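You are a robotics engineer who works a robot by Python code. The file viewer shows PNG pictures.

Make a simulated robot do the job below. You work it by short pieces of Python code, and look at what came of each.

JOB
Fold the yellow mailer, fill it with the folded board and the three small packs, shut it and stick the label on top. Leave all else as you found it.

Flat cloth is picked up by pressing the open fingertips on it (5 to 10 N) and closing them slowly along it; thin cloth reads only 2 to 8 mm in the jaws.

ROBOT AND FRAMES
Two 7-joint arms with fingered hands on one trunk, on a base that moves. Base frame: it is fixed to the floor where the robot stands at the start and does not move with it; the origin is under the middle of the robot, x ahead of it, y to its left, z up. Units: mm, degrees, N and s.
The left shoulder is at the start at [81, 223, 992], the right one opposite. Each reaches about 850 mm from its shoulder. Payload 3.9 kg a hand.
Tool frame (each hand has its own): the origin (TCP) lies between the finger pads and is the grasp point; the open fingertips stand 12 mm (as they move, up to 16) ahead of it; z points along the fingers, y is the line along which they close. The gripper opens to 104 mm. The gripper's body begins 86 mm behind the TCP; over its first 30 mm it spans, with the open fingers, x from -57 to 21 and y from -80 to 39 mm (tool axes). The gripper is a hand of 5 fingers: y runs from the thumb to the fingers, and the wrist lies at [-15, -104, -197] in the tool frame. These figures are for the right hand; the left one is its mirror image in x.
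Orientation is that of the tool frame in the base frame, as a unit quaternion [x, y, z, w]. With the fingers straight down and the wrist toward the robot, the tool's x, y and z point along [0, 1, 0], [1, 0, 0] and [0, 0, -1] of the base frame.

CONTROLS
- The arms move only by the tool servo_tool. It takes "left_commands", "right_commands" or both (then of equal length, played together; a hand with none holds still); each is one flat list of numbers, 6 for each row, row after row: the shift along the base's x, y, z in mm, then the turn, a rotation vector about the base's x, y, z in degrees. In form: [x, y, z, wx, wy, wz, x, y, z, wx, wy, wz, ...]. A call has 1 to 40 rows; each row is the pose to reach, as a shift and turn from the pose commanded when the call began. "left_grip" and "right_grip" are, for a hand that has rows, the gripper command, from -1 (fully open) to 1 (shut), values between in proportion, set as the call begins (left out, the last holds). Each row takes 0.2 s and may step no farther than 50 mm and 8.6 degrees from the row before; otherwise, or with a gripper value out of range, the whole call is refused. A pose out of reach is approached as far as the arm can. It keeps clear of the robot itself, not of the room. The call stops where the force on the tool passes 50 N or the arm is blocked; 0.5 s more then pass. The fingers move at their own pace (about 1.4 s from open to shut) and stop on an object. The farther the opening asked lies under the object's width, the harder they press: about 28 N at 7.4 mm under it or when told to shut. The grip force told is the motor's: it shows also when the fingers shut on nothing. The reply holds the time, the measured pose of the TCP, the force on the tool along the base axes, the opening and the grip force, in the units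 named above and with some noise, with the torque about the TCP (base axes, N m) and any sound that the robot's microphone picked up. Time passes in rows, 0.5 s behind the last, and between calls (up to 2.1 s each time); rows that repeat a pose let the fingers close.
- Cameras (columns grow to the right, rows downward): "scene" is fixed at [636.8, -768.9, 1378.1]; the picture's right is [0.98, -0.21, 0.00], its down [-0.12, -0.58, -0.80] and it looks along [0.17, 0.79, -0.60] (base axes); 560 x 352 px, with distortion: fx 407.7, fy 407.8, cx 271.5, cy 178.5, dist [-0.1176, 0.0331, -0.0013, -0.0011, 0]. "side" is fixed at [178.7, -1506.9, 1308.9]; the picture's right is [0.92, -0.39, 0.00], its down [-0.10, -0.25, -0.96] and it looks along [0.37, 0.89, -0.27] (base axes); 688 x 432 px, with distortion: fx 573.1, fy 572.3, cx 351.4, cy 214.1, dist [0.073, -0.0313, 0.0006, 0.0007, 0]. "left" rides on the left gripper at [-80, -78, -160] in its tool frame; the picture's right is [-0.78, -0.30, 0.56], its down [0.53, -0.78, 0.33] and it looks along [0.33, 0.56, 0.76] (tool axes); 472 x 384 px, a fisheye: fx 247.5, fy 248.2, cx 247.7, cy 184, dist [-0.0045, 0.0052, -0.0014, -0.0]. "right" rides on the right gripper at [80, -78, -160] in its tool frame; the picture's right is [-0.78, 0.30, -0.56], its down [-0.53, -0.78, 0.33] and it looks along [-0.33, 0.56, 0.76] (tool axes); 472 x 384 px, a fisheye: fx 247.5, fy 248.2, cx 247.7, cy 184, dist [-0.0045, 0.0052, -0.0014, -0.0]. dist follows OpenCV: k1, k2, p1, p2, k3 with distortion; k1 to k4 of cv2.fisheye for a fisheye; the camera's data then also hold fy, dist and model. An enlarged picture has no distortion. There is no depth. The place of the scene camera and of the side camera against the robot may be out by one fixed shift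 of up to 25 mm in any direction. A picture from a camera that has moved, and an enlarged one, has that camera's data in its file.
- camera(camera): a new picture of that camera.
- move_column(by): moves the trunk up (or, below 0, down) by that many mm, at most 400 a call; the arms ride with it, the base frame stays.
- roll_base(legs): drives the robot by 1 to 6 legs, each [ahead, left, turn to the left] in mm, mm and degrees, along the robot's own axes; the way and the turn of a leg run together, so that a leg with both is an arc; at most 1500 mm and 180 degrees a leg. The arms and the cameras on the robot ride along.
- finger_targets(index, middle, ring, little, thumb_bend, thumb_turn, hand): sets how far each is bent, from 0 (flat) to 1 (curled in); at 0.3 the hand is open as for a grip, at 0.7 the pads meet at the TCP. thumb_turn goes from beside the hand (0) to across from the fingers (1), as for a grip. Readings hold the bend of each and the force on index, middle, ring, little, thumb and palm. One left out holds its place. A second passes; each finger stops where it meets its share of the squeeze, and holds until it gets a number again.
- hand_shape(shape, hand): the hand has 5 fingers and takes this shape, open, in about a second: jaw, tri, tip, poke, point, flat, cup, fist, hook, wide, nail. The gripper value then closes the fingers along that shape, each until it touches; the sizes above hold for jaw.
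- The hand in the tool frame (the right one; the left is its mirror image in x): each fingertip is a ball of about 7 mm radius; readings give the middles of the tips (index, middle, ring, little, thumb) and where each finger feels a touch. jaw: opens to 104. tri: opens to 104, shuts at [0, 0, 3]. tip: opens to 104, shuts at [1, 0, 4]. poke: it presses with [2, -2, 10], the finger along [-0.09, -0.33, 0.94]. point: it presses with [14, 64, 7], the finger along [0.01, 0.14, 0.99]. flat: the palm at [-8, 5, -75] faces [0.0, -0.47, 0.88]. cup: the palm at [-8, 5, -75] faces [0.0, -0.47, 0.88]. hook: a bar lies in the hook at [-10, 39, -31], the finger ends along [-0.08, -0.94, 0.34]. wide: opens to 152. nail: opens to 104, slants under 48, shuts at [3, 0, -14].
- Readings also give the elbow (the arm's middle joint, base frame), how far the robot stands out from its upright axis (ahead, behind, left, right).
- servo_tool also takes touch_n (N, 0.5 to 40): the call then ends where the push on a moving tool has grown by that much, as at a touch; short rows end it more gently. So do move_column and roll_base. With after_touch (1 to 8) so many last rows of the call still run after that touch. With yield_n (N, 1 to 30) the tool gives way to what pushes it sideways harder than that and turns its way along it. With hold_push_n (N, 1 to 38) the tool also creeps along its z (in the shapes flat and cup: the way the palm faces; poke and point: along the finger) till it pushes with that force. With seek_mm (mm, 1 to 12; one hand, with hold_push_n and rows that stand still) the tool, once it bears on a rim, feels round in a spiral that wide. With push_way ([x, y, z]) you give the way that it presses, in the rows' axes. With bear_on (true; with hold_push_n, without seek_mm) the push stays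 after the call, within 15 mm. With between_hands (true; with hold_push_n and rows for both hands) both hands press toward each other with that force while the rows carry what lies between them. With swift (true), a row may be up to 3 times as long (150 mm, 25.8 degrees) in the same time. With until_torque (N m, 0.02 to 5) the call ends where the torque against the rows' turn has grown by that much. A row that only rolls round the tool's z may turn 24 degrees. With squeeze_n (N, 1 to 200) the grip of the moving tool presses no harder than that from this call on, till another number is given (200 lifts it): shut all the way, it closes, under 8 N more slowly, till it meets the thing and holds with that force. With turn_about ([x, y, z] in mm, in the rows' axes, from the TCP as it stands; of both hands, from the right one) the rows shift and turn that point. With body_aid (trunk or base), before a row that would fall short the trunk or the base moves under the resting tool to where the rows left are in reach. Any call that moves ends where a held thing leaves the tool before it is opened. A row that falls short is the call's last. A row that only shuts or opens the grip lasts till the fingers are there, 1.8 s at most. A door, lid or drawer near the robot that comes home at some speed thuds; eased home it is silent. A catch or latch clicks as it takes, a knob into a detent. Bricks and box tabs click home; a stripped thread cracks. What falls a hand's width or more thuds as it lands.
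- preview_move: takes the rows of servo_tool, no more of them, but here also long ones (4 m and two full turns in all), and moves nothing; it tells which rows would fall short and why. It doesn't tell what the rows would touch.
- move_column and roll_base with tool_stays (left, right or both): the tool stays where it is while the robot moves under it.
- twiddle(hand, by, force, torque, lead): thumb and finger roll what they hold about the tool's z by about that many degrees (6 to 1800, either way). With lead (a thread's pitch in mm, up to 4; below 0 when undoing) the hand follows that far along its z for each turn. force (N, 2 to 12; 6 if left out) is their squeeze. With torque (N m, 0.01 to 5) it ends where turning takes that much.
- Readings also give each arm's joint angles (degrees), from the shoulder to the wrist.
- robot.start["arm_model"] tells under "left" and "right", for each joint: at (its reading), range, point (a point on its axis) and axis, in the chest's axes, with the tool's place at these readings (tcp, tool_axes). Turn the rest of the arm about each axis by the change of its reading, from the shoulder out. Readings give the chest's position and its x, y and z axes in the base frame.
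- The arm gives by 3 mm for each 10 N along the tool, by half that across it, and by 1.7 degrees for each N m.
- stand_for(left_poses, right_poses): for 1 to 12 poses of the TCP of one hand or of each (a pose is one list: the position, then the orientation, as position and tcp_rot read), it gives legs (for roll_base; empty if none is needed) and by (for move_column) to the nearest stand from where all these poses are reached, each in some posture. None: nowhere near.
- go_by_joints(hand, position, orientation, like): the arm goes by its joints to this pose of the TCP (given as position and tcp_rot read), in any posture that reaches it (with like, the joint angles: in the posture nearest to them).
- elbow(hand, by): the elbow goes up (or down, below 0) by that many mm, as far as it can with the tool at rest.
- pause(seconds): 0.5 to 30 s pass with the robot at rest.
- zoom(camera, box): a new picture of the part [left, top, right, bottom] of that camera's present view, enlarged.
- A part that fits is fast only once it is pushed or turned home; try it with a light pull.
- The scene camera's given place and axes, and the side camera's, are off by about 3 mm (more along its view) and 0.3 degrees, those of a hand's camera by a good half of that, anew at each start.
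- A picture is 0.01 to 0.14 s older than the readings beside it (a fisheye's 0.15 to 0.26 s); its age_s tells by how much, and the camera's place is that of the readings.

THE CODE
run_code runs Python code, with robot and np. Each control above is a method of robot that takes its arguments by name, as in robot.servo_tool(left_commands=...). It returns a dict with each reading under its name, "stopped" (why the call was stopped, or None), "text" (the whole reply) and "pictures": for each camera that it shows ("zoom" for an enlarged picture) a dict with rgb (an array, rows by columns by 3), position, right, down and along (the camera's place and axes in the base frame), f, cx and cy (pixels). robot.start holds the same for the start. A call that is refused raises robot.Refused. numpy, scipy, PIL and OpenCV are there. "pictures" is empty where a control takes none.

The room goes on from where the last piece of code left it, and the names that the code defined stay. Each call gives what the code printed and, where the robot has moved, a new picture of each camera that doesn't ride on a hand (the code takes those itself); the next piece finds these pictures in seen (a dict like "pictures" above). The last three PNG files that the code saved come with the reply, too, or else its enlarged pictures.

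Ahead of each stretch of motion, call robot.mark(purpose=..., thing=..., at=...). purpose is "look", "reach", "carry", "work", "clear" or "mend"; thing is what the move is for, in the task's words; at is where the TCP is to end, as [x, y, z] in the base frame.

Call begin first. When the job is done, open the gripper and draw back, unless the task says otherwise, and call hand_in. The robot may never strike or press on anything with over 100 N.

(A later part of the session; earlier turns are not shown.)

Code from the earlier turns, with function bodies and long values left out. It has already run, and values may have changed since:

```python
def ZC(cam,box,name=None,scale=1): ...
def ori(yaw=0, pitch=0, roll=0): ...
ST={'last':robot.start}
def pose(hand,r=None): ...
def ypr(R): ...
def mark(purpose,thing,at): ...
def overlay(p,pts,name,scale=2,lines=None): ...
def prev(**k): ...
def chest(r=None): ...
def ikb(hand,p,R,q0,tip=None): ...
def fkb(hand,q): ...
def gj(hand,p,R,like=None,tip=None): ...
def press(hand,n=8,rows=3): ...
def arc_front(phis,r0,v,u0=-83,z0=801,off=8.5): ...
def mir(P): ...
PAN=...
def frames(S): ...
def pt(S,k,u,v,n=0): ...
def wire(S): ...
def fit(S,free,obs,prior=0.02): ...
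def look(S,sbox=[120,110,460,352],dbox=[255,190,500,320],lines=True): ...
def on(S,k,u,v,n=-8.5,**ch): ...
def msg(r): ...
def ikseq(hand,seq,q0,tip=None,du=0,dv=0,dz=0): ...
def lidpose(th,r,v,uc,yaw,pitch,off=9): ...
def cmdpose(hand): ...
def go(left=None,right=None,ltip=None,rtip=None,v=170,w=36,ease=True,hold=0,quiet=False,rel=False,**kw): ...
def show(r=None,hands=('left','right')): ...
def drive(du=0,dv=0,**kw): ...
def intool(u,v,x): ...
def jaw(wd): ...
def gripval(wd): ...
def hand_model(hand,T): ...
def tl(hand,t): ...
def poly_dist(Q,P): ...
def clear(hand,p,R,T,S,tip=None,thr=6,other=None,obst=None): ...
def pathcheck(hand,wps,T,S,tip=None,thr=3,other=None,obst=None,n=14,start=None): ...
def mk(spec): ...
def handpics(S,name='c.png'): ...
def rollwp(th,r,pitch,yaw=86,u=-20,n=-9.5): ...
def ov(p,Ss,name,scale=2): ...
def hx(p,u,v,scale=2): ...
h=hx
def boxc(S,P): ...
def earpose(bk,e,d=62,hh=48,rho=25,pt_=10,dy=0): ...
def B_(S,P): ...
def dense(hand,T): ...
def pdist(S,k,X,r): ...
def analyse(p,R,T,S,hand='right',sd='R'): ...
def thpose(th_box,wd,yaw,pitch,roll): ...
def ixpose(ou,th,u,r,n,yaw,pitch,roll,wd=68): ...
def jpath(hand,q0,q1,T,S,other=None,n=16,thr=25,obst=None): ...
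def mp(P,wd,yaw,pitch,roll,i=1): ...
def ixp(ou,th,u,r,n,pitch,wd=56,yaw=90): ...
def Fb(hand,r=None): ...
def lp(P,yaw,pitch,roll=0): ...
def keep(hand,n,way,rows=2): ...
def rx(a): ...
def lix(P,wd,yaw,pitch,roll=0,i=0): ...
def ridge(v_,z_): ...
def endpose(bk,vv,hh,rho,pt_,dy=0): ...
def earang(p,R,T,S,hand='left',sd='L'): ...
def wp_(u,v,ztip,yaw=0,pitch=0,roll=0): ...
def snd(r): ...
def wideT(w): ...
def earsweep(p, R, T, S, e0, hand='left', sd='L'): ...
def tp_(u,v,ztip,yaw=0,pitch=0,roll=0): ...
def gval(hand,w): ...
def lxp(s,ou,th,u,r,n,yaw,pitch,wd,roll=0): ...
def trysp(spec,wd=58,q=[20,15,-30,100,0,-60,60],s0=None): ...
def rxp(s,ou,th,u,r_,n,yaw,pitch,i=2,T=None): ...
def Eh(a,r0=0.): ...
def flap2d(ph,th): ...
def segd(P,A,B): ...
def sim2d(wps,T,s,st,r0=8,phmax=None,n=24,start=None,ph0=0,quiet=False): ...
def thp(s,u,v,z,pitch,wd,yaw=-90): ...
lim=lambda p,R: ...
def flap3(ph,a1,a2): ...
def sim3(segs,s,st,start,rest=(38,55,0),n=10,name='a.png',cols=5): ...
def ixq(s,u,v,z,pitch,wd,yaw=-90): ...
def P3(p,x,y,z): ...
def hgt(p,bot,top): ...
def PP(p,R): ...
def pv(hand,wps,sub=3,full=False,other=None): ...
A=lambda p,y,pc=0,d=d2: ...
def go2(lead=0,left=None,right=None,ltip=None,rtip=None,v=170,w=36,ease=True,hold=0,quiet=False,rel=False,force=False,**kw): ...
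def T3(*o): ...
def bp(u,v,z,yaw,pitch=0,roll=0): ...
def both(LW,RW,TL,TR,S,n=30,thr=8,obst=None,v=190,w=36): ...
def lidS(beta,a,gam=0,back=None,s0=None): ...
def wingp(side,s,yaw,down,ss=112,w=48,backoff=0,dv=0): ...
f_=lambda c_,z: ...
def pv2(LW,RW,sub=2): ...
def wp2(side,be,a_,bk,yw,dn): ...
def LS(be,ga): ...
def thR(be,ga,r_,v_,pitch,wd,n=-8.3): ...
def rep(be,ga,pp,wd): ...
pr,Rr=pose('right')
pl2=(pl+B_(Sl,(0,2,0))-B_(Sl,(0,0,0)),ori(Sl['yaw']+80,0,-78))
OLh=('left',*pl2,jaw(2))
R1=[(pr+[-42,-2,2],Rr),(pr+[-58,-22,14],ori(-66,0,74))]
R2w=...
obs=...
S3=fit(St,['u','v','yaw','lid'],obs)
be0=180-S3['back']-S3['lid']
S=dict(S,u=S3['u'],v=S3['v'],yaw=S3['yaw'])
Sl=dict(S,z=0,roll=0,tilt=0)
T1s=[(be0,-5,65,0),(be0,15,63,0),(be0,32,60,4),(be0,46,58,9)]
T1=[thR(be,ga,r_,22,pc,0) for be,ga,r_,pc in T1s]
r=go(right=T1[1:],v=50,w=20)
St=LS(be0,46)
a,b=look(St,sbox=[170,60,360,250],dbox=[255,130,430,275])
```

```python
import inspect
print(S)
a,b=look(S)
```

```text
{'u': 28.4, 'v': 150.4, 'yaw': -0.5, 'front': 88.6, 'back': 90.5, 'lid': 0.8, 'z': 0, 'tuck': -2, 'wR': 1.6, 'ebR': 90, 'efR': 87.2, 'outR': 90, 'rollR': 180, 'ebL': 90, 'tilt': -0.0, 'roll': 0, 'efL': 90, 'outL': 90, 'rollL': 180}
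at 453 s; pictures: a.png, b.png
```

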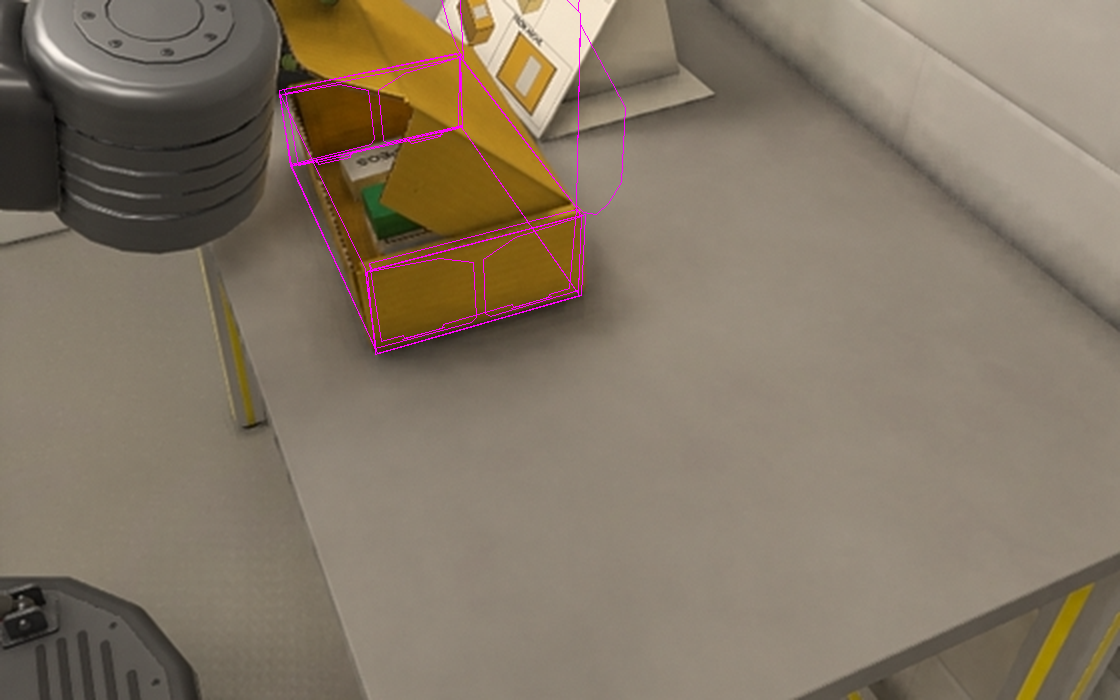

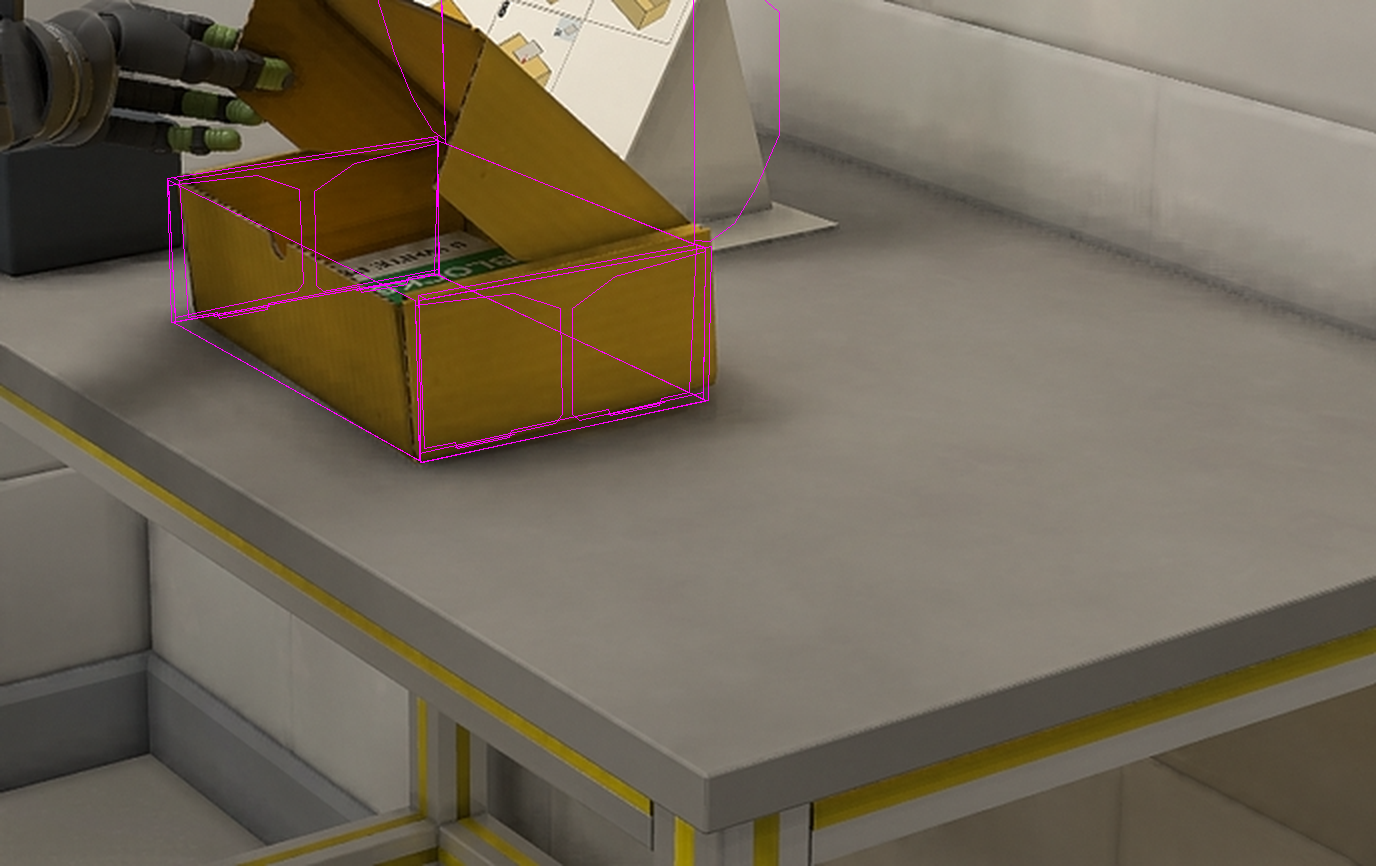

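```python
a,b=look(S,sbox=[170,60,360,250],dbox=[255,130,430,275],lines=False)
L2,R2=handpics(None)
print(PAN)
```

```text
{'base': (None, None, [(-81.5, -128), (-81.5, 128), (81.5, 128), (81.5, -128)]), 'front': ('base', ((-81.5, 0), (-1, 0)), [(-81.5, -125.5), (-160, -125.5), (-160, 125.5), (-81.5, 125.5)]), 'back': ('base', ((81.5, 0), (1, 0)), [(81.5, -125.5), (159, -125.5), (159, 125.5), (81.5, 125.5)]), 'lid': ('back', ((159, 0), (1, 0)), [(159, -117), (319, -117), (319, 117), (159, 117)]), 'tuck': ('lid', ((319, 0), (1, 0)), [(319, -114), (372, -114), (385, -108), (391, -95), (391, 95), (385, 108), (372, 114), (319, 114)]), 'efL': ('front', ((0, 125.5), (0, 1)), [(-85, 125.5), (-157.5, 125.5), (-154, 178), (-142, 203), (-89, 203), (-85, 199)]), 'ebL': ('back', ((0, 125.5), (0, 1)), [(85, 125.5), (157.5, 125.5), (154, 178), (142, 203), (89, 203), (85, 199)]), 'outL': ('base', ((0, 128), (0, 1)), [(-82.5, 128), (-82.5, 207), (82.5, 207), (82.5, 128)]), 'spL': ('outL', ((0, 207), (0, 1)), [(-79, 207), (-79, 214), (79, 214), (79, 207)]), 'inL': ('spL', ((0, 214), (0, 1)), [(-79, 214), (-76, 289.5), (-59, 289.5), (-58, 293), (-29, 293), (-28, 289.5), (28, 289.5), (29, 293), (58, 293), (59, 289.5), (76, 289.5), (79, 214)]), 'wL': ('lid', ((0, 117), (0, 1)), [(161, 117), (164, 130), (178, 151), (200, 169), (230, 187), (288, 187), (311, 117)]), 'efR': ('front', ((0, -125.5), (0, -1)), [(-85, -125.5), (-157.5, -125.5), (-154, -178), (-142, -203), (-89, -203), (-85, -199)]), 'ebR': ('back', ((0, -125.5), (0, -1)), [(85, -125.5), (157.5, -125.5), (154, -178), (142, -203), (89, -203), (85, -199)]), 'outR': ('base', ((0, -128), (0, -1)), [(-82.5, -128), (-82.5, -207), (82.5, -207), (82.5, -128)]), 'spR': ('outR', ((0, -207), (0, -1)), [(-79, -207), (-79, -214), (79, -214), (79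, -207)]), 'inR': ('spR', ((0, -214), (0, -1)), [(-79, -214), (-76, -289.5), (-59, -289.5), (-58, -293), (-29, -293), (-28, -289.5), (28, -289.5), (29, -293), (58, -293), (59, -289.5), (76, -289.5), (79, -214)]), 'wR': ('lid', ((0, -117), (0, -1)), [(161, -117), (164, -130), (178, -151), (200, -169), (230, -187), (288, -187), (311, -117)])}
at 453 s; pictures: a.png, b.png, c.png
```

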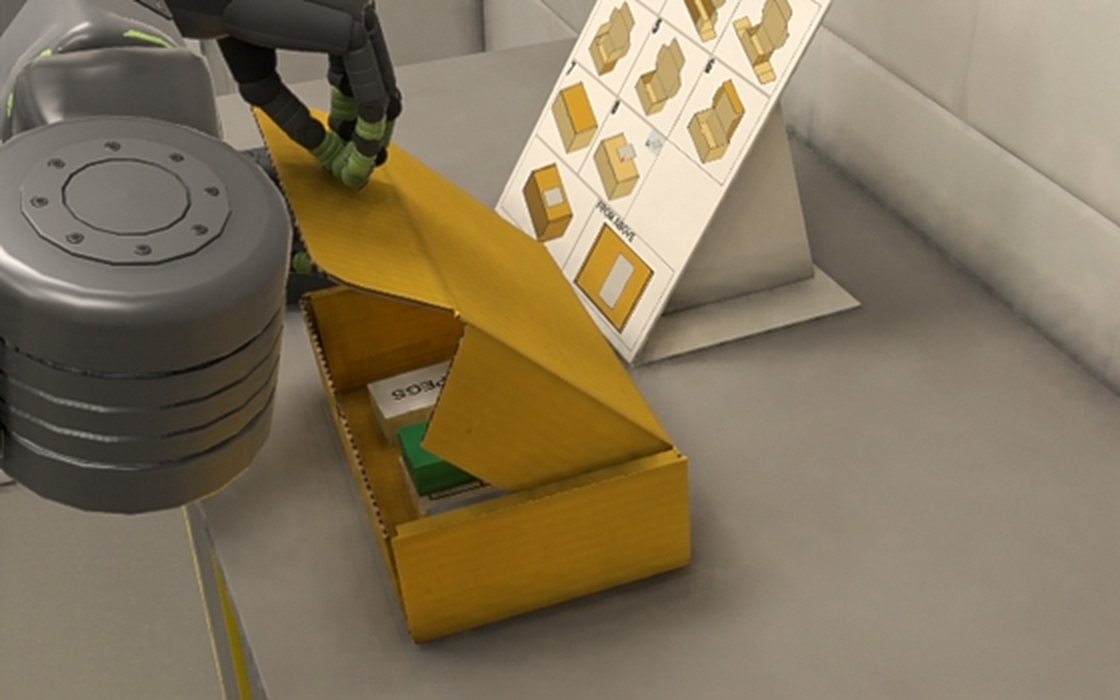

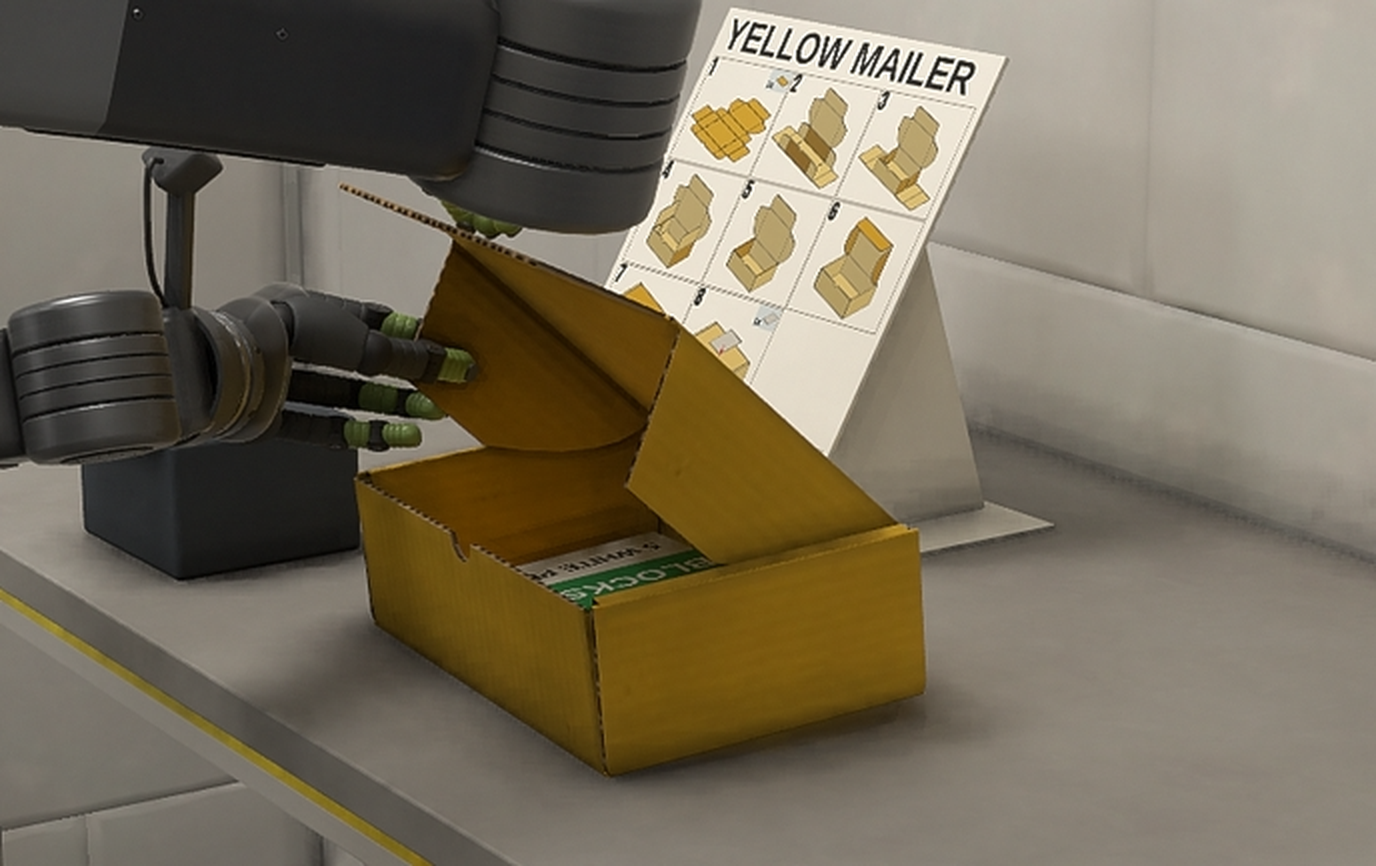

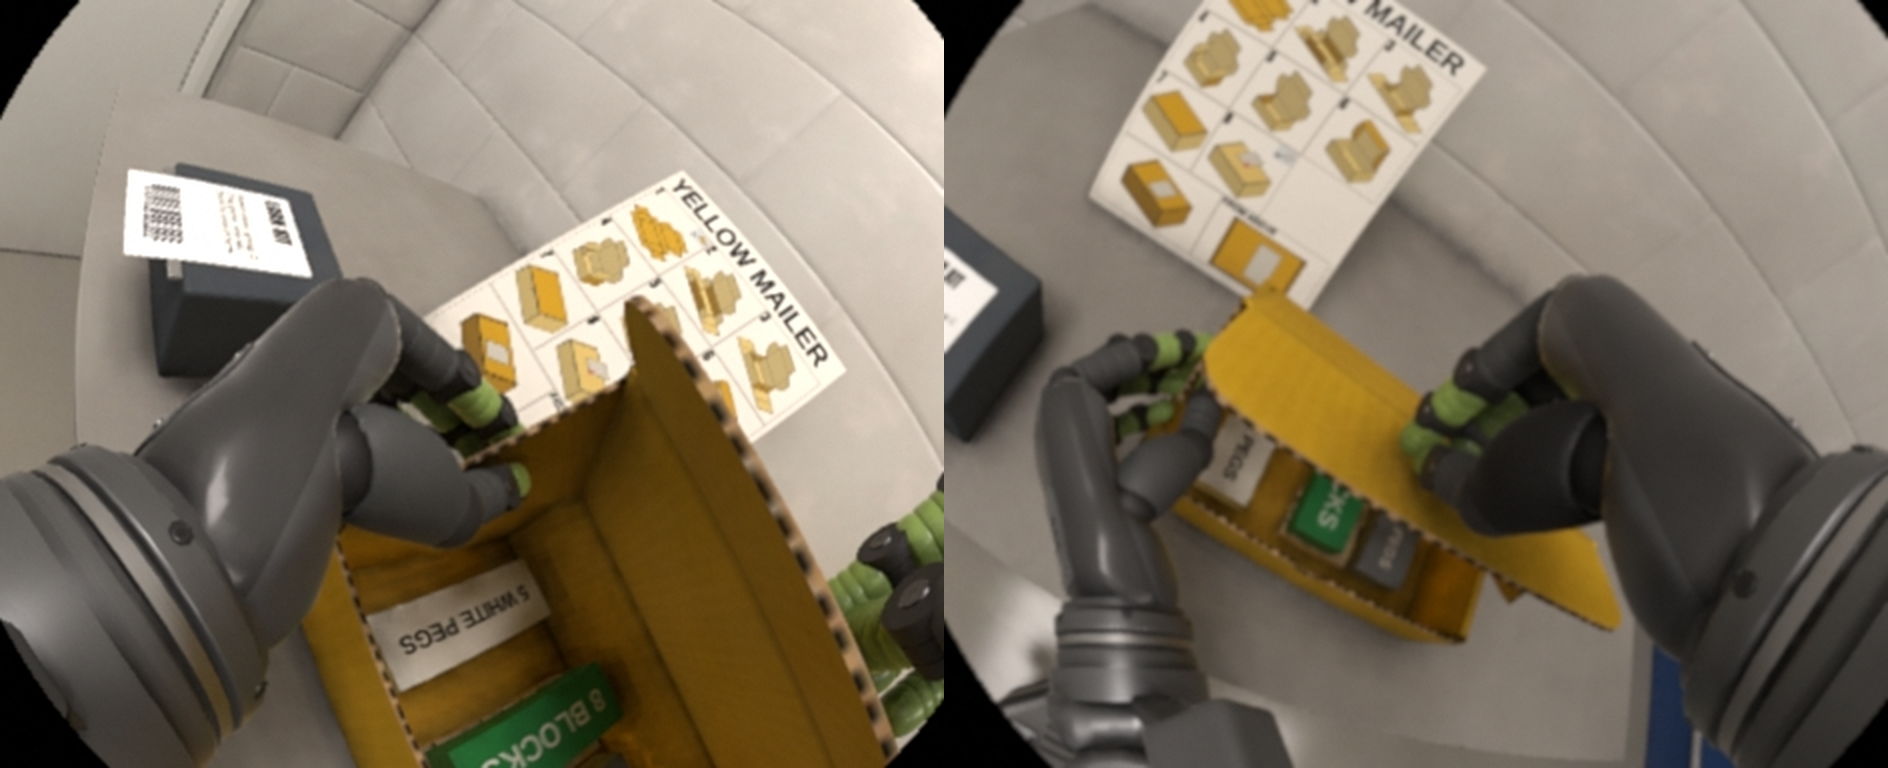

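```python
obs=[(h(b,608,775),'base',(-81.5,-128)),(h(b,925,692),'base',(81.5,-128)),(h(b,376,621),'base',(-81.5,128)),(h(b,598,605),'outR',(-82.5,-207)),(h(b,918,530),'outR',(82.5,-207)),
(h(b,358,482),'front',(-160,125.5)),(h(b,895,522),'lid',(159,-117)),(h(b,678,321),'lid',(319,-117)),(h(b,625,486),'wR',(288,-187)),(h(b,342,187),'tuck',(387,105)),
(h(a,416,642),'base',(-81.5,-128)),(h(a,690,563),'base',(81.5,-128)),(h(a,687,457),'outR',(82.5,-207)),(h(a,398,535),'outR',(-82.5,-207)),(h(a,672,448),'lid',(159,-117)),(h(a,460,315),'lid',(319,-117)),(h(a,421,444),'wR',(288,-187)),(h(a,322,274),'tuck',(385,-108)),(h(a,255,108),'tuck',(387,105))]
S1=fit(dict(LS(45,25)),['u','v','yaw','z','tilt','roll','lid','tuck','wR'],obs)
overlay(a,None,'a.png',2,wire(S1)); overlay(b,None,'b.png',2,wire(S1)); L2,R2=handpics(S1)
r=robot.pause(seconds=0.5) if False else None
```

```text
rms 1.42 {'u': 35.1, 'v': 146.3, 'yaw': -4.0, 'front': 88.6, 'back': 90.5, 'lid': 42.3, 'z': 5.8, 'tuck': 18.5, 'wR': 90.1, 'ebR': 90, 'efR': 87.2, 'outR': 90, 'rollR': 180, 'ebL': 90, 'tilt': -4.1, 'roll': -0.5, 'efL': 90, 'outL': 90, 'rollL': 180, 'wL': 89}
at 453 s; pictures: a.png, b.png, c.png
```

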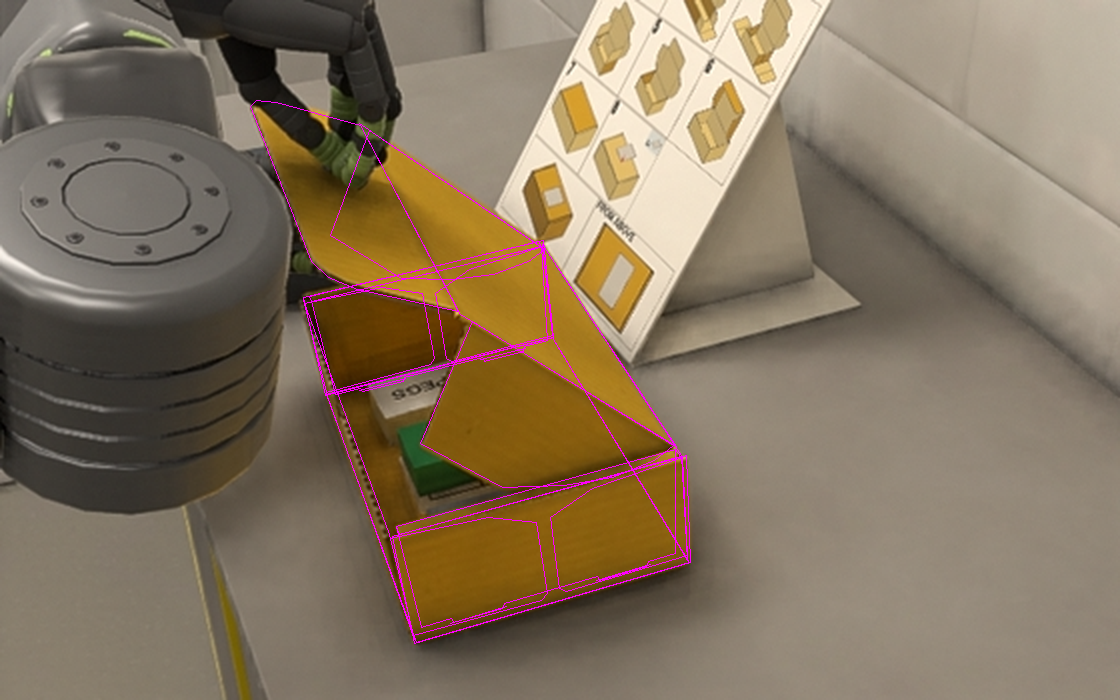

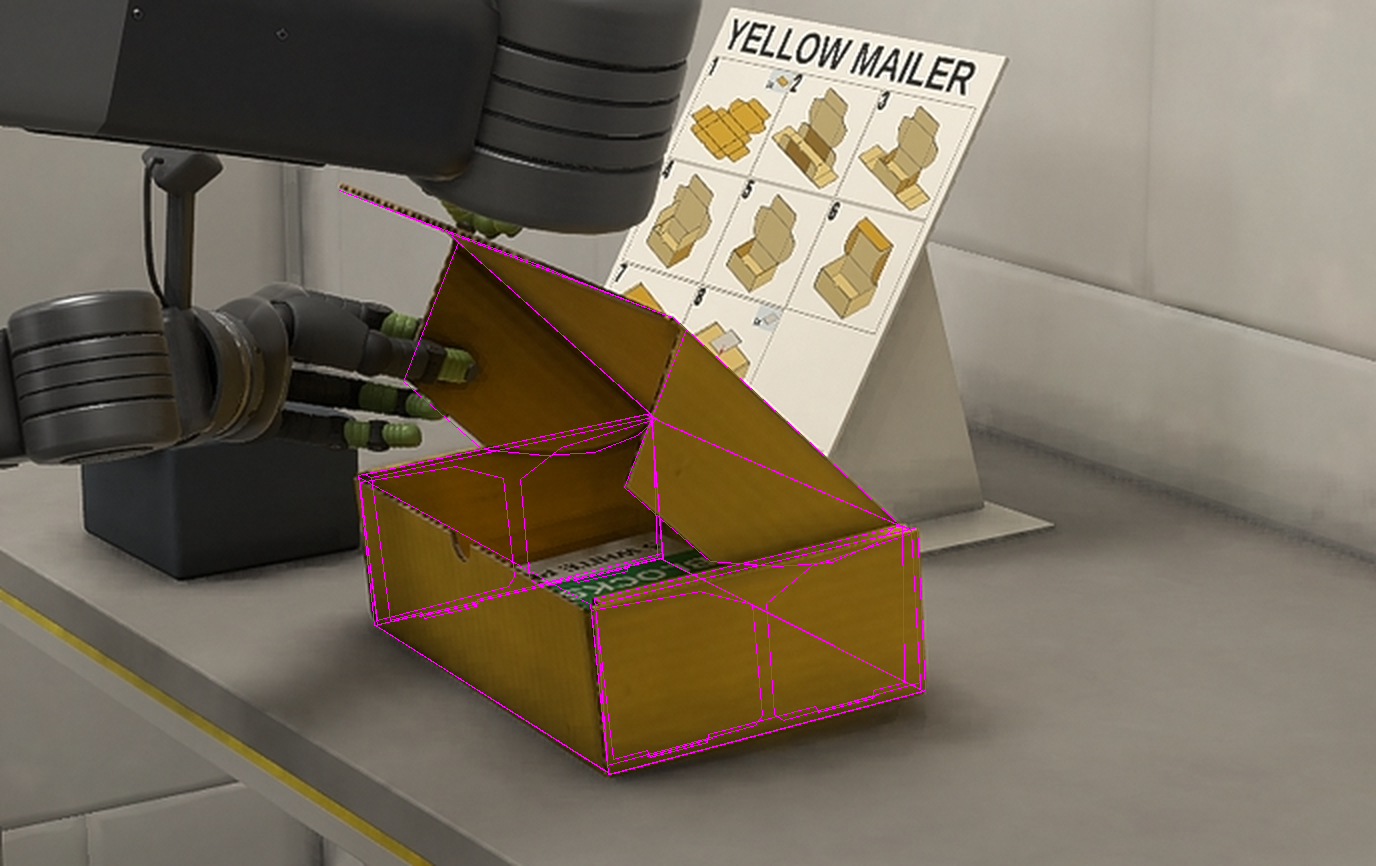

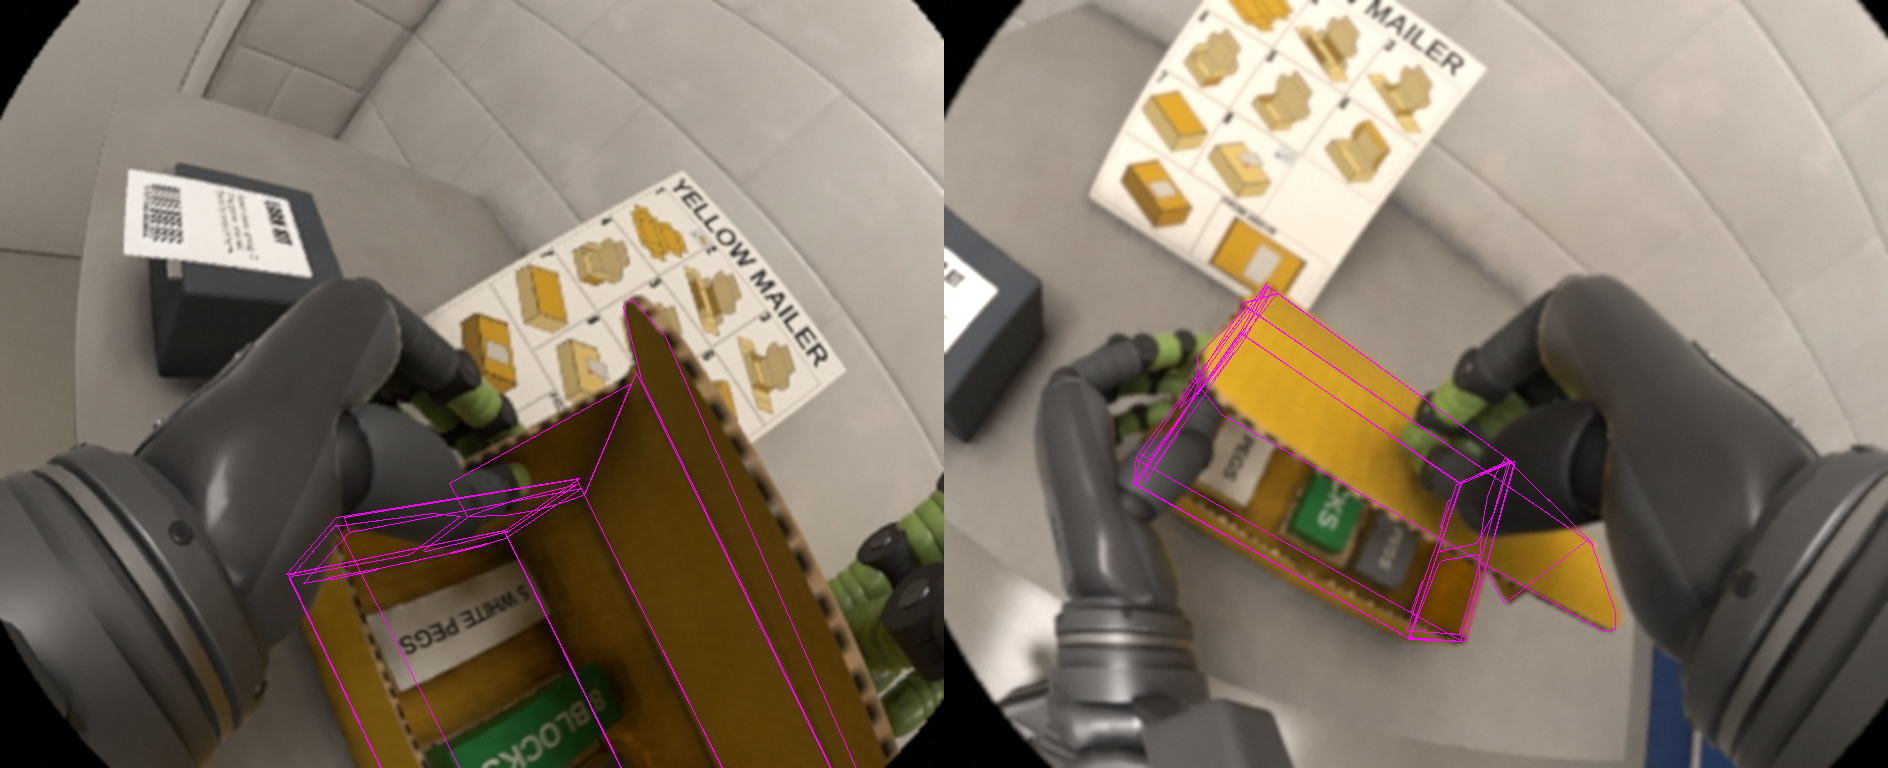

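```python
show()
from scipy.optimize import linprog
def cone(n,mu,k=12):
    n=np.array(n,float); n/=np.linalg.norm(n); a_=np.cross(n,[0,1,0.]) if abs(n[1])<.9 else np.cross(n,[1,0,0.]); a_/=np.linalg.norm(a_); b_=np.cross(n,a_)
    return [n+mu*(np.cos(t)*a_+np.sin(t)*b_) for t in np.arange(k)*2*np.pi/k]
def limit(be,ga,r_,v_,mode='push',M1=350,wing=True,mu=0.5,tq=60,back=None,Wt=3.2,verbose=False):
    s=dict(LS(be,ga),u=0,v=0,yaw=0,z=-801); F=frames(s)
    H=pt(s,'lid',159,0); C=pt(s,'lid',319,0); X=pt(s,'tuck',319+r_,v_); nin=F['tuck'][0][:,2]; P=pt(s,'wL',159+112,165)
    cols=[];bnd=[]
    def add(p,f,body,lo=0,hi=None,tq_=None):
        f=np.array(f,float); m=np.cross(p,f) if tq_ is None else np.array(tq_,float)
        mh=-(np.cross(p-H,f)[1] if tq_ is None else m[1]) if body in('lid','tuck') else 0
        mc=-np.cross(p-C,f)[1] if body=='tuck' else 0
        cols.append(np.r_[f,m,mh,mc]); bnd.append((lo,hi))
    if mode=='push':
        for g in cone(nin,mu): add(X,g,'tuck')
    else:
        for e in np.eye(3): add(X,e,'tuck',-(9 if e[1]==0 else 2),9 if e[1]==0 else 2)
    n0=len(cols)
    for uu in(-81,81):
        for vv in(-127,127):
            for g in cone([0,0,1],0.35): add(np.array([uu,vv,0.]),g,'box')
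    if wing:
        for e,l in zip(np.eye(3),(7,3,8)): add(P,e,'lid',-l,l)
        for e in np.eye(3): add(P,[0,0,0],'lid',-tq*(1 if e[1]==0 else .3),tq*(1 if e[1]==0 else .3),tq_=e)
    if back is not None: add(np.array(back,float),[-1,0,0],'box',0,20)
    A=np.array(cols).T; w=np.r_[0,0,-Wt,np.cross([3,0,25],[0,0,-Wt])]
    res=linprog(-A[7],A_ub=np.array([A[6],-A[6]]),b_ub=[M1,M1],A_eq=A[:6],b_eq=-w,bounds=bnd)
    if verbose: print('F',(A[:3,:n0]@res.x[:n0]).round(1))
    return round(-res.fun) if res.success else -1
print('first stroke',limit(52,18,55,24,verbose=True),'now',limit(47,18,38,28,verbose=True))
for be in(52,45):
  for mode in('push','pinch'):
    for v_ in(-60,0,30,60,90):
        print(be,mode,v_,[limit(be,ga,62,v_,mode) for ga in(18,30,45,60,75,90,105)])
  print(be,'no wing pinch',[limit(be,ga,62,0,'pinch',wing=False) for ga in(18,30,45,60,75,90,105)],[limit(be,ga,62,0,'push',wing=False) for ga in(18,30,45,60,75,90,105)])
```

```text
t 452.5 stopped: None 
  left [  3.2 274.  935.2] ypr [ 78.2  -0.2 -77.2] F [-0.7 -1.5 -1.3] w 0.2 ff [5.6, 2.6, 1.2, 0.0, 11.3, 0.0] q [18, 16, -51, 108, -54, -85, 155]
     tips [[8, 276, 941], [4, 277, 925], [-3, 277, 909], [-17, 280, 896], [4, 264, 933]]
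  right [ -38.1  173.6 1027.2] ypr [-0.3  9.7  0.2] F [-0.2 -0.8  7.4] w 0.0 ff [0.1, 0.0, 0.1, 0.0, 0.0, 0.0] q [79, 16, -77, 111, 35, -101, 83]
     tips [[-32, 180, 1023], [-36, 162, 1025], [-33, 147, 1026], [-35, 131, 1041], [-38, 174, 1026]]
F [-0.9  0.  -6.8]
F [-0.4  0.  -8.8]
first stroke 339 now 298
52 push -60 [278, 331, 424, 525, 542, 526, 452]
52 push 0 [332, 418, 555, 710, 727, 708, 654]
52 push 30 [352, 470, 584, 739, 800, 798, 763]
52 push 60 [374, 477, 584, 764, 868, 885, 868]
52 push 90 [400, 481, 583, 765, 868, 886, 874]
52 pinch -60 [378, 438, 493, 509, 510, 500, 476]
52 pinch 0 [431, 482, 536, 603, 651, 650, 609]
52 pinch 30 [437, 486, 539, 616, 684, 700, 668]
52 pinch 60 [441, 489, 540, 630, 732, 783, 780]
52 pinch 90 [445, 491, 540, 630, 732, 783, 781]
52 no wing pinch [183, 220, 251, 271, 281, 282, 274] [115, 135, 183, 271, 281, 282, 274]
45 push -60 [282, 328, 409, 477, 480, 455, 311]
45 push 0 [339, 416, 540, 651, 642, 618, 469]
45 push 30 [361, 470, 592, 729, 755, 740, 637]
45 push 60 [377, 479, 592, 772, 816, 824, 796]
45 push 90 [393, 481, 592, 779, 816, 824, 799]
45 pinch -60 [370, 409, 439, 452, 451, 436, 404]
45 pinch 0 [436, 489, 558, 605, 601, 584, 552]
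45 pinch 30 [441, 496, 558, 651, 692, 683, 628]
45 pinch 60 [444, 497, 558, 683, 759, 777, 743]
45 pinch 90 [445, 497, 558, 683, 762, 788, 762]
45 no wing pinch [162, 192, 218, 234, 241, 240, 228] [115, 135, 183, 234, 241, 240, 228]
at 453 s; pictures: none, as the robot has not moved
```

```python
print(ST['last']['text']); print(ST.keys())
z1=ZC('scene',[195,60,275,130]); overlay(z1,None,'a.png',2,None)
z2=ZC('side',[290,140,370,190]); overlay(z2,None,'b.png',2,None)
z3=ZC('left',[330,200,472,384]); overlay(z3,None,'c.png',2,None)
print(robot.camera(camera='right')['text'])
```

```text
time: 452.5
left_position: [694.4, 73.6, 935.2]
left_tcp_rot: [0.008, 0.781, -0.007, 0.624]
left_ft_force: [-0.4, -1.6, -1.3]
left_ft_torque: [0.01, 0.01, -0.01]
left_width: 0.2
left_grip_force: 14.0
left_shape: wide
left_bend: [0.71, 0.71, 0.71, 0.72, 0.68, 1.0]
left_finger forces: [5.6, 2.6, 1.2, 0.0, 11.3, 0.0]
left_fingertips: [[-6.2, 3.0, 2.8], [9.9, 3.3, 2.2], [26.8, 2.2, -0.5], [42.4, 1.8, -11.8], [1.9, -9.9, 3.0]]
left_touch: [[-6.5, -1.3, 3.9], [10.3, -1.7, 3.2], [26.7, -1.9, -0.3], -, [1.6, -5.2, 2.2]]
left_joint angles: [18.0, 15.6, -50.7, 108.2, -54.3, -84.8, 155.1]
left_elbow: [283.9, 177.5, 900.0]
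right_position: [672.7, -32.8, 1027.2]
right_tcp_rot: [0.637, 0.766, 0.066, 0.053]
right_ft_force: [0.0, -0.8, 7.4]
right_ft_torque: [-0.01, -0.01, -0.01]
right_width: 0.0
right_grip_force: 14.0
right_shape: jaw
right_bend: [0.7, 0.71, 0.71, 0.71, 0.73, 1.0]
right_finger forces: [0.1, 0.0, 0.1, 0.0, 0.0, 0.0]
right_fingertips: [[6.4, 5.1, 5.6], [-11.7, 2.0, 2.7], [-26.5, 4.6, 1.8], [-42.3, 5.7, -12.7], [0.2, 0.2, 1.2]]
right_joint angles: [79.3, 15.5, -77.2, 111.3, 34.7, -101.3, 83.1]
right_elbow: [593.5, -362.2, 1139.6]
right joints allow a turn about the tool's z of: [90.0, -240.0]
trunk travel left (down, up): [-318.0, 73.0]
robot x, y, heading: [214.3, -131.8, 10.1]
stands out: [525.0, 357.0, 367.0, 352.0]
chest position: [194.0, -140.5, 1203.7]
chest axes: [[0.9837, 0.1781, -0.0223], [-0.1782, 0.984, -0.0001], [0.022, 0.0041, 0.9998]]
dict_keys(['last'])
taken
at 453 s; pictures: a.png, b.png, c.png
```

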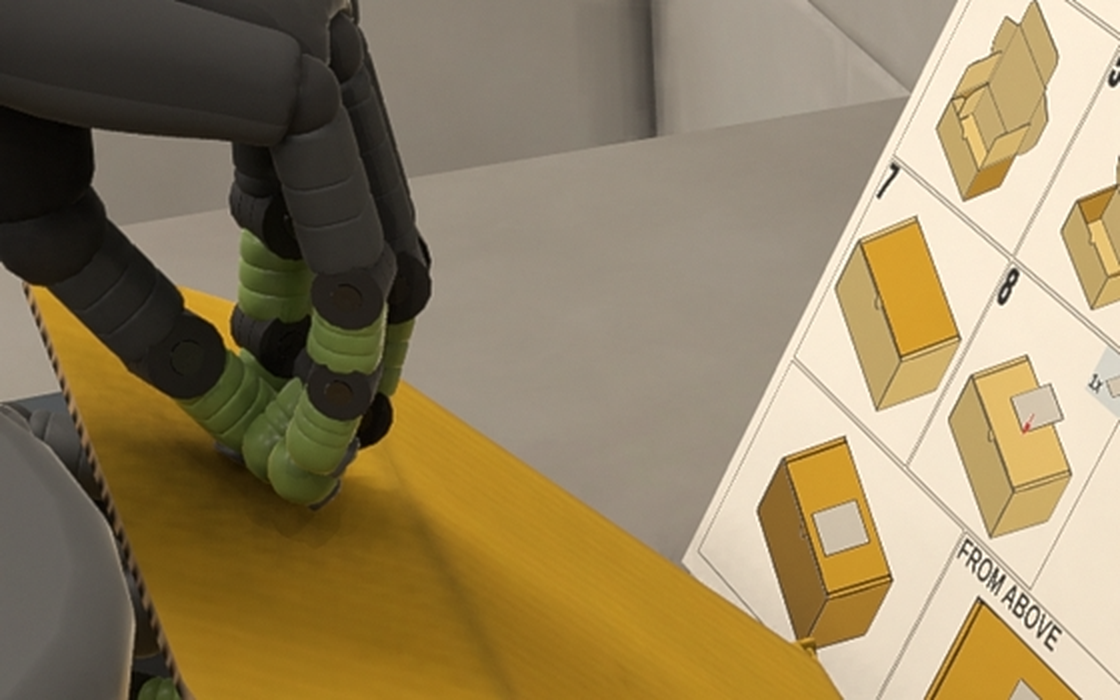

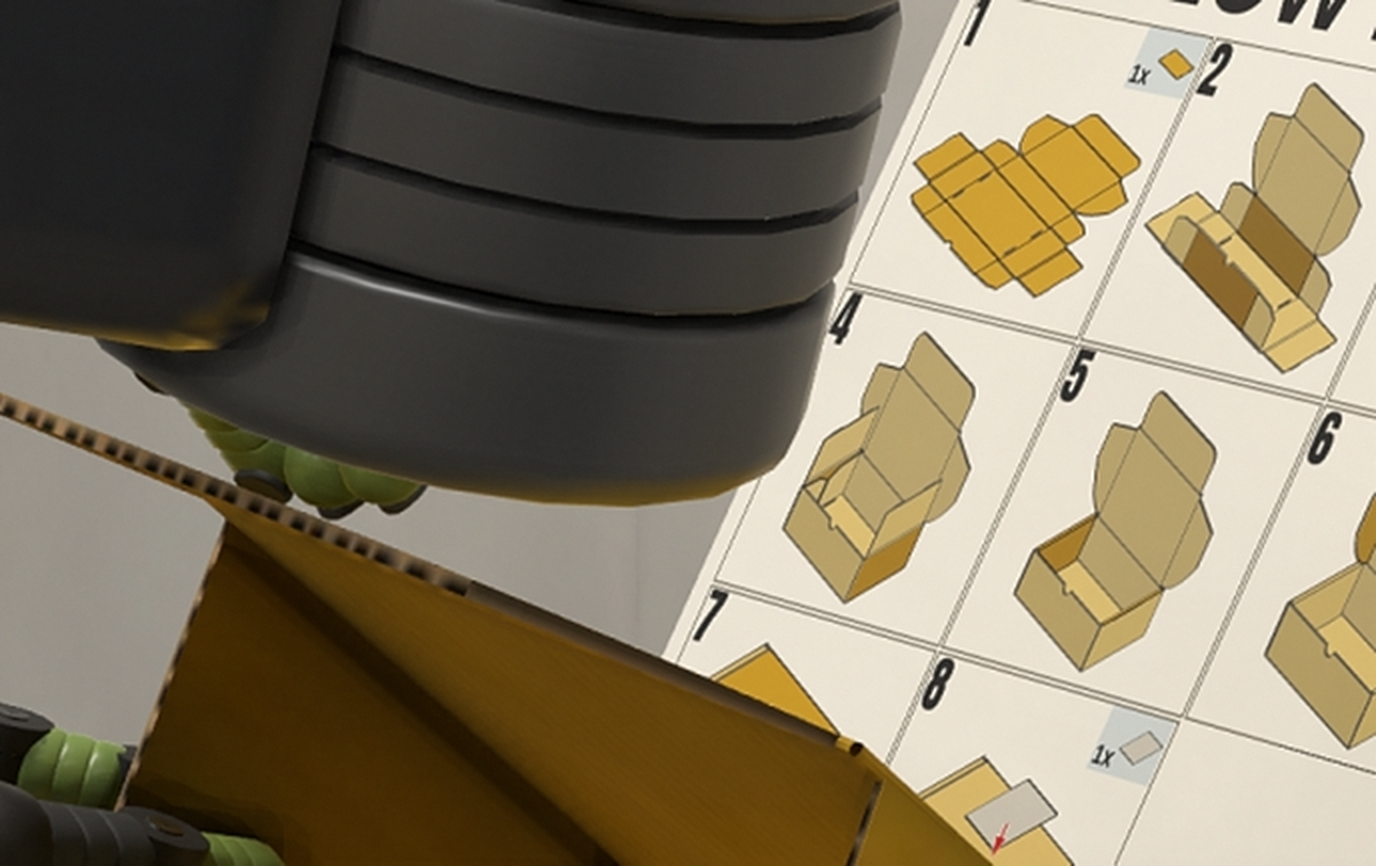

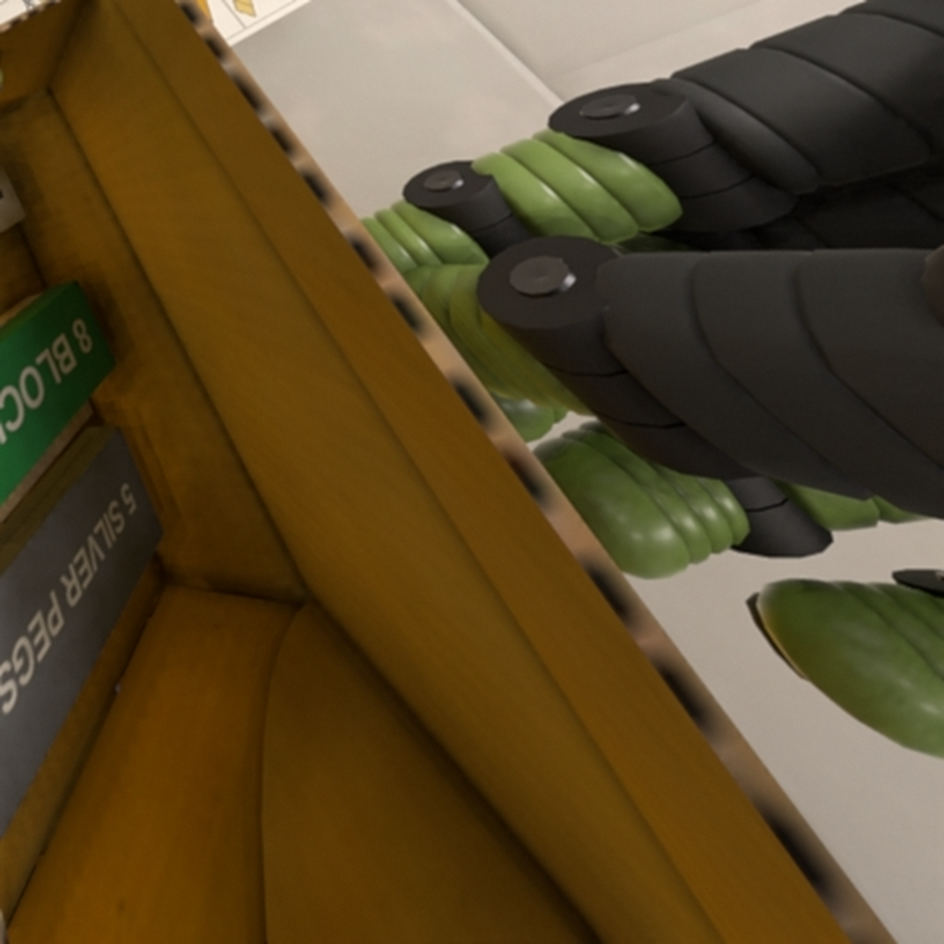

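```python
print(OLh[1],ypr(OLh[2]))
OLh=('left',*pose('left'),np.array(ST['last']['left_fingertips']))
def fgR(s,r_,v_,pitch,wd,yaw=0,n=-8.3,k=1):
    R=ori(s['yaw']+yaw,pitch); return pt(s,'tuck',319+r_,v_,n)-R@jaw(wd)[k],R
for v_ in(0,25,50):
  for yaw in (0,15):
    print('v',v_,'yaw',yaw)
    for be,ga,p_ in((51,8,15),(50,30,15),(50,55,20),(50,70,28),(50,85,35)):
        s=dict(LS(be,ga),u=31,v=148,yaw=-2); pp=fgR(s,60,v_,p_,30,yaw)
        print('  ',be,ga,pp[0].round(),clear('right',*pp,jaw(30),s,thr=3,other=OLh))
```

```text
[  2.7 274.3 937.4] [ 79.  -0. -78.]
v 0 yaw 0
   51 8 [ -49.  162. 1048.] tuck/middle2 -1
   50 30 [ -66.  162. 1028.] tuck/middle2 -1
   50 55 [ -73.  163. 1000.] tuck/middle2 -1, HAND thumb1/cam 23
   50 70 [-71. 163. 982.] tuck/middle2 -1, HAND thumb1/cam 16
   50 85 [-65. 162. 964.] tuck/middle2 -1, HAND flange/wrist 11
v 0 yaw 15
   51 8 [ -51.  156. 1048.] tuck/index2 -4
   50 30 [ -69.  156. 1028.] tuck/index2 -2
   50 55 [ -75.  157. 1000.] tuck/middle2 -1
   50 70 [-73. 157. 982.] tuck/middle2 -1
   50 85 [-67. 157. 964.] tuck/middle2 -1, HAND cam/wrist 20
v 25 yaw 0
   51 8 [ -48.  187. 1048.] tuck/middle2 -1
   50 30 [ -66.  187. 1028.] tuck/middle2 -1, HAND thumb1/cam 16
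   50 55 [ -72.  188. 1000.] tuck/middle2 -1, HAND thumb1/cam 4
   50 70 [-70. 188. 982.] tuck/middle2 -1, HAND thumb1/cam -6
   50 85 [-64. 187. 964.] tuck/middle2 -1, HAND palm/cam -6
v 25 yaw 15
   51 8 [ -50.  181. 1048.] tuck/index2 -4
   50 30 [ -68.  181. 1028.] tuck/index2 -2
   50 55 [ -75.  182. 1000.] tuck/middle2 -1, HAND thumb1/cam 18
   50 70 [-73. 182. 982.] tuck/middle2 -1, HAND thumb1/cam 13
   50 85 [-66. 182. 964.] tuck/middle2 -1, HAND palm/cam 19
v 50 yaw 0
   51 8 [ -47.  212. 1048.] tuck/middle2 -1
   50 30 [ -65.  212. 1028.] tuck/middle2 -1, HAND thumb1/cam 7
   50 55 [ -71.  213. 1000.] tuck/middle2 -1, HAND thumb1/cam -6
   50 70 [-69. 213. 982.] tuck/middle2 -1, HAND palm/cam -25
   50 85 [-63. 212. 964.] tuck/middle2 -1, HAND palm/cam -25
v 50 yaw 15
   51 8 [ -49.  206. 1048.] tuck/index2 -4
   50 30 [ -67.  206. 1028.] tuck/index2 -2, HAND thumb1/cam 12
   50 55 [ -74.  207. 1000.] tuck/middle2 -1, HAND thumb1/cam -1
   50 70 [-72. 207. 982.] tuck/middle2 -1, HAND thumb1/cam -9
   50 85 [-65. 207. 964.] tuck/middle2 -1, HAND palm/cam -4
at 453 s; pictures: none, as the robot has not moved
```

```python
RW=[(np.array([-35,172,1056.]),ori(3,13)),(np.array([-52,166,1073.]),ori(8,17))]
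mark('mend','tuck of the mailer lid',RW[-1][0])
r=go(right=RW,v=70,right_grip=gval('right',30),hold=2); show(r,['left'])
a,b=look(S1,sbox=[170,60,360,250],dbox=[255,130,430,275],lines=False); L2,R2=handpics(None)
```

```text
t 454.2 stopped: None 
  right [ -52.7  165.6 1073.6] ypr [ 7.9 16.5 -0.3] F [-0.1 -0.1 -0.1] w 30.2 ff [0.1, 0.0, 0.0, 0.1, 0.0, 0.1] q [82, 20, -76, 121, 34, -99, 79]
     tips [[-32, 174, 1076], [-29, 158, 1075], [-27, 142, 1079], [-28, 126, 1093], [-74, 162, 1064]]
t 454.2 stopped: None 
  left [  4.  274.8 937.9] ypr [ 77.4   0.5 -77.2] F [0.8 0.6 1.6] w 0.0 ff [5.6, 4.1, 1.8, 0.0, 10.9, 0.0] q [18, 16, -51, 108, -54, -85, 155]
     tips [[9, 278, 943], [5, 278, 928], [-4, 279, 911], [-16, 281, 899], [5, 266, 938]]
at 454 s; pictures: scene, side, a.png, b.png, c.png
```

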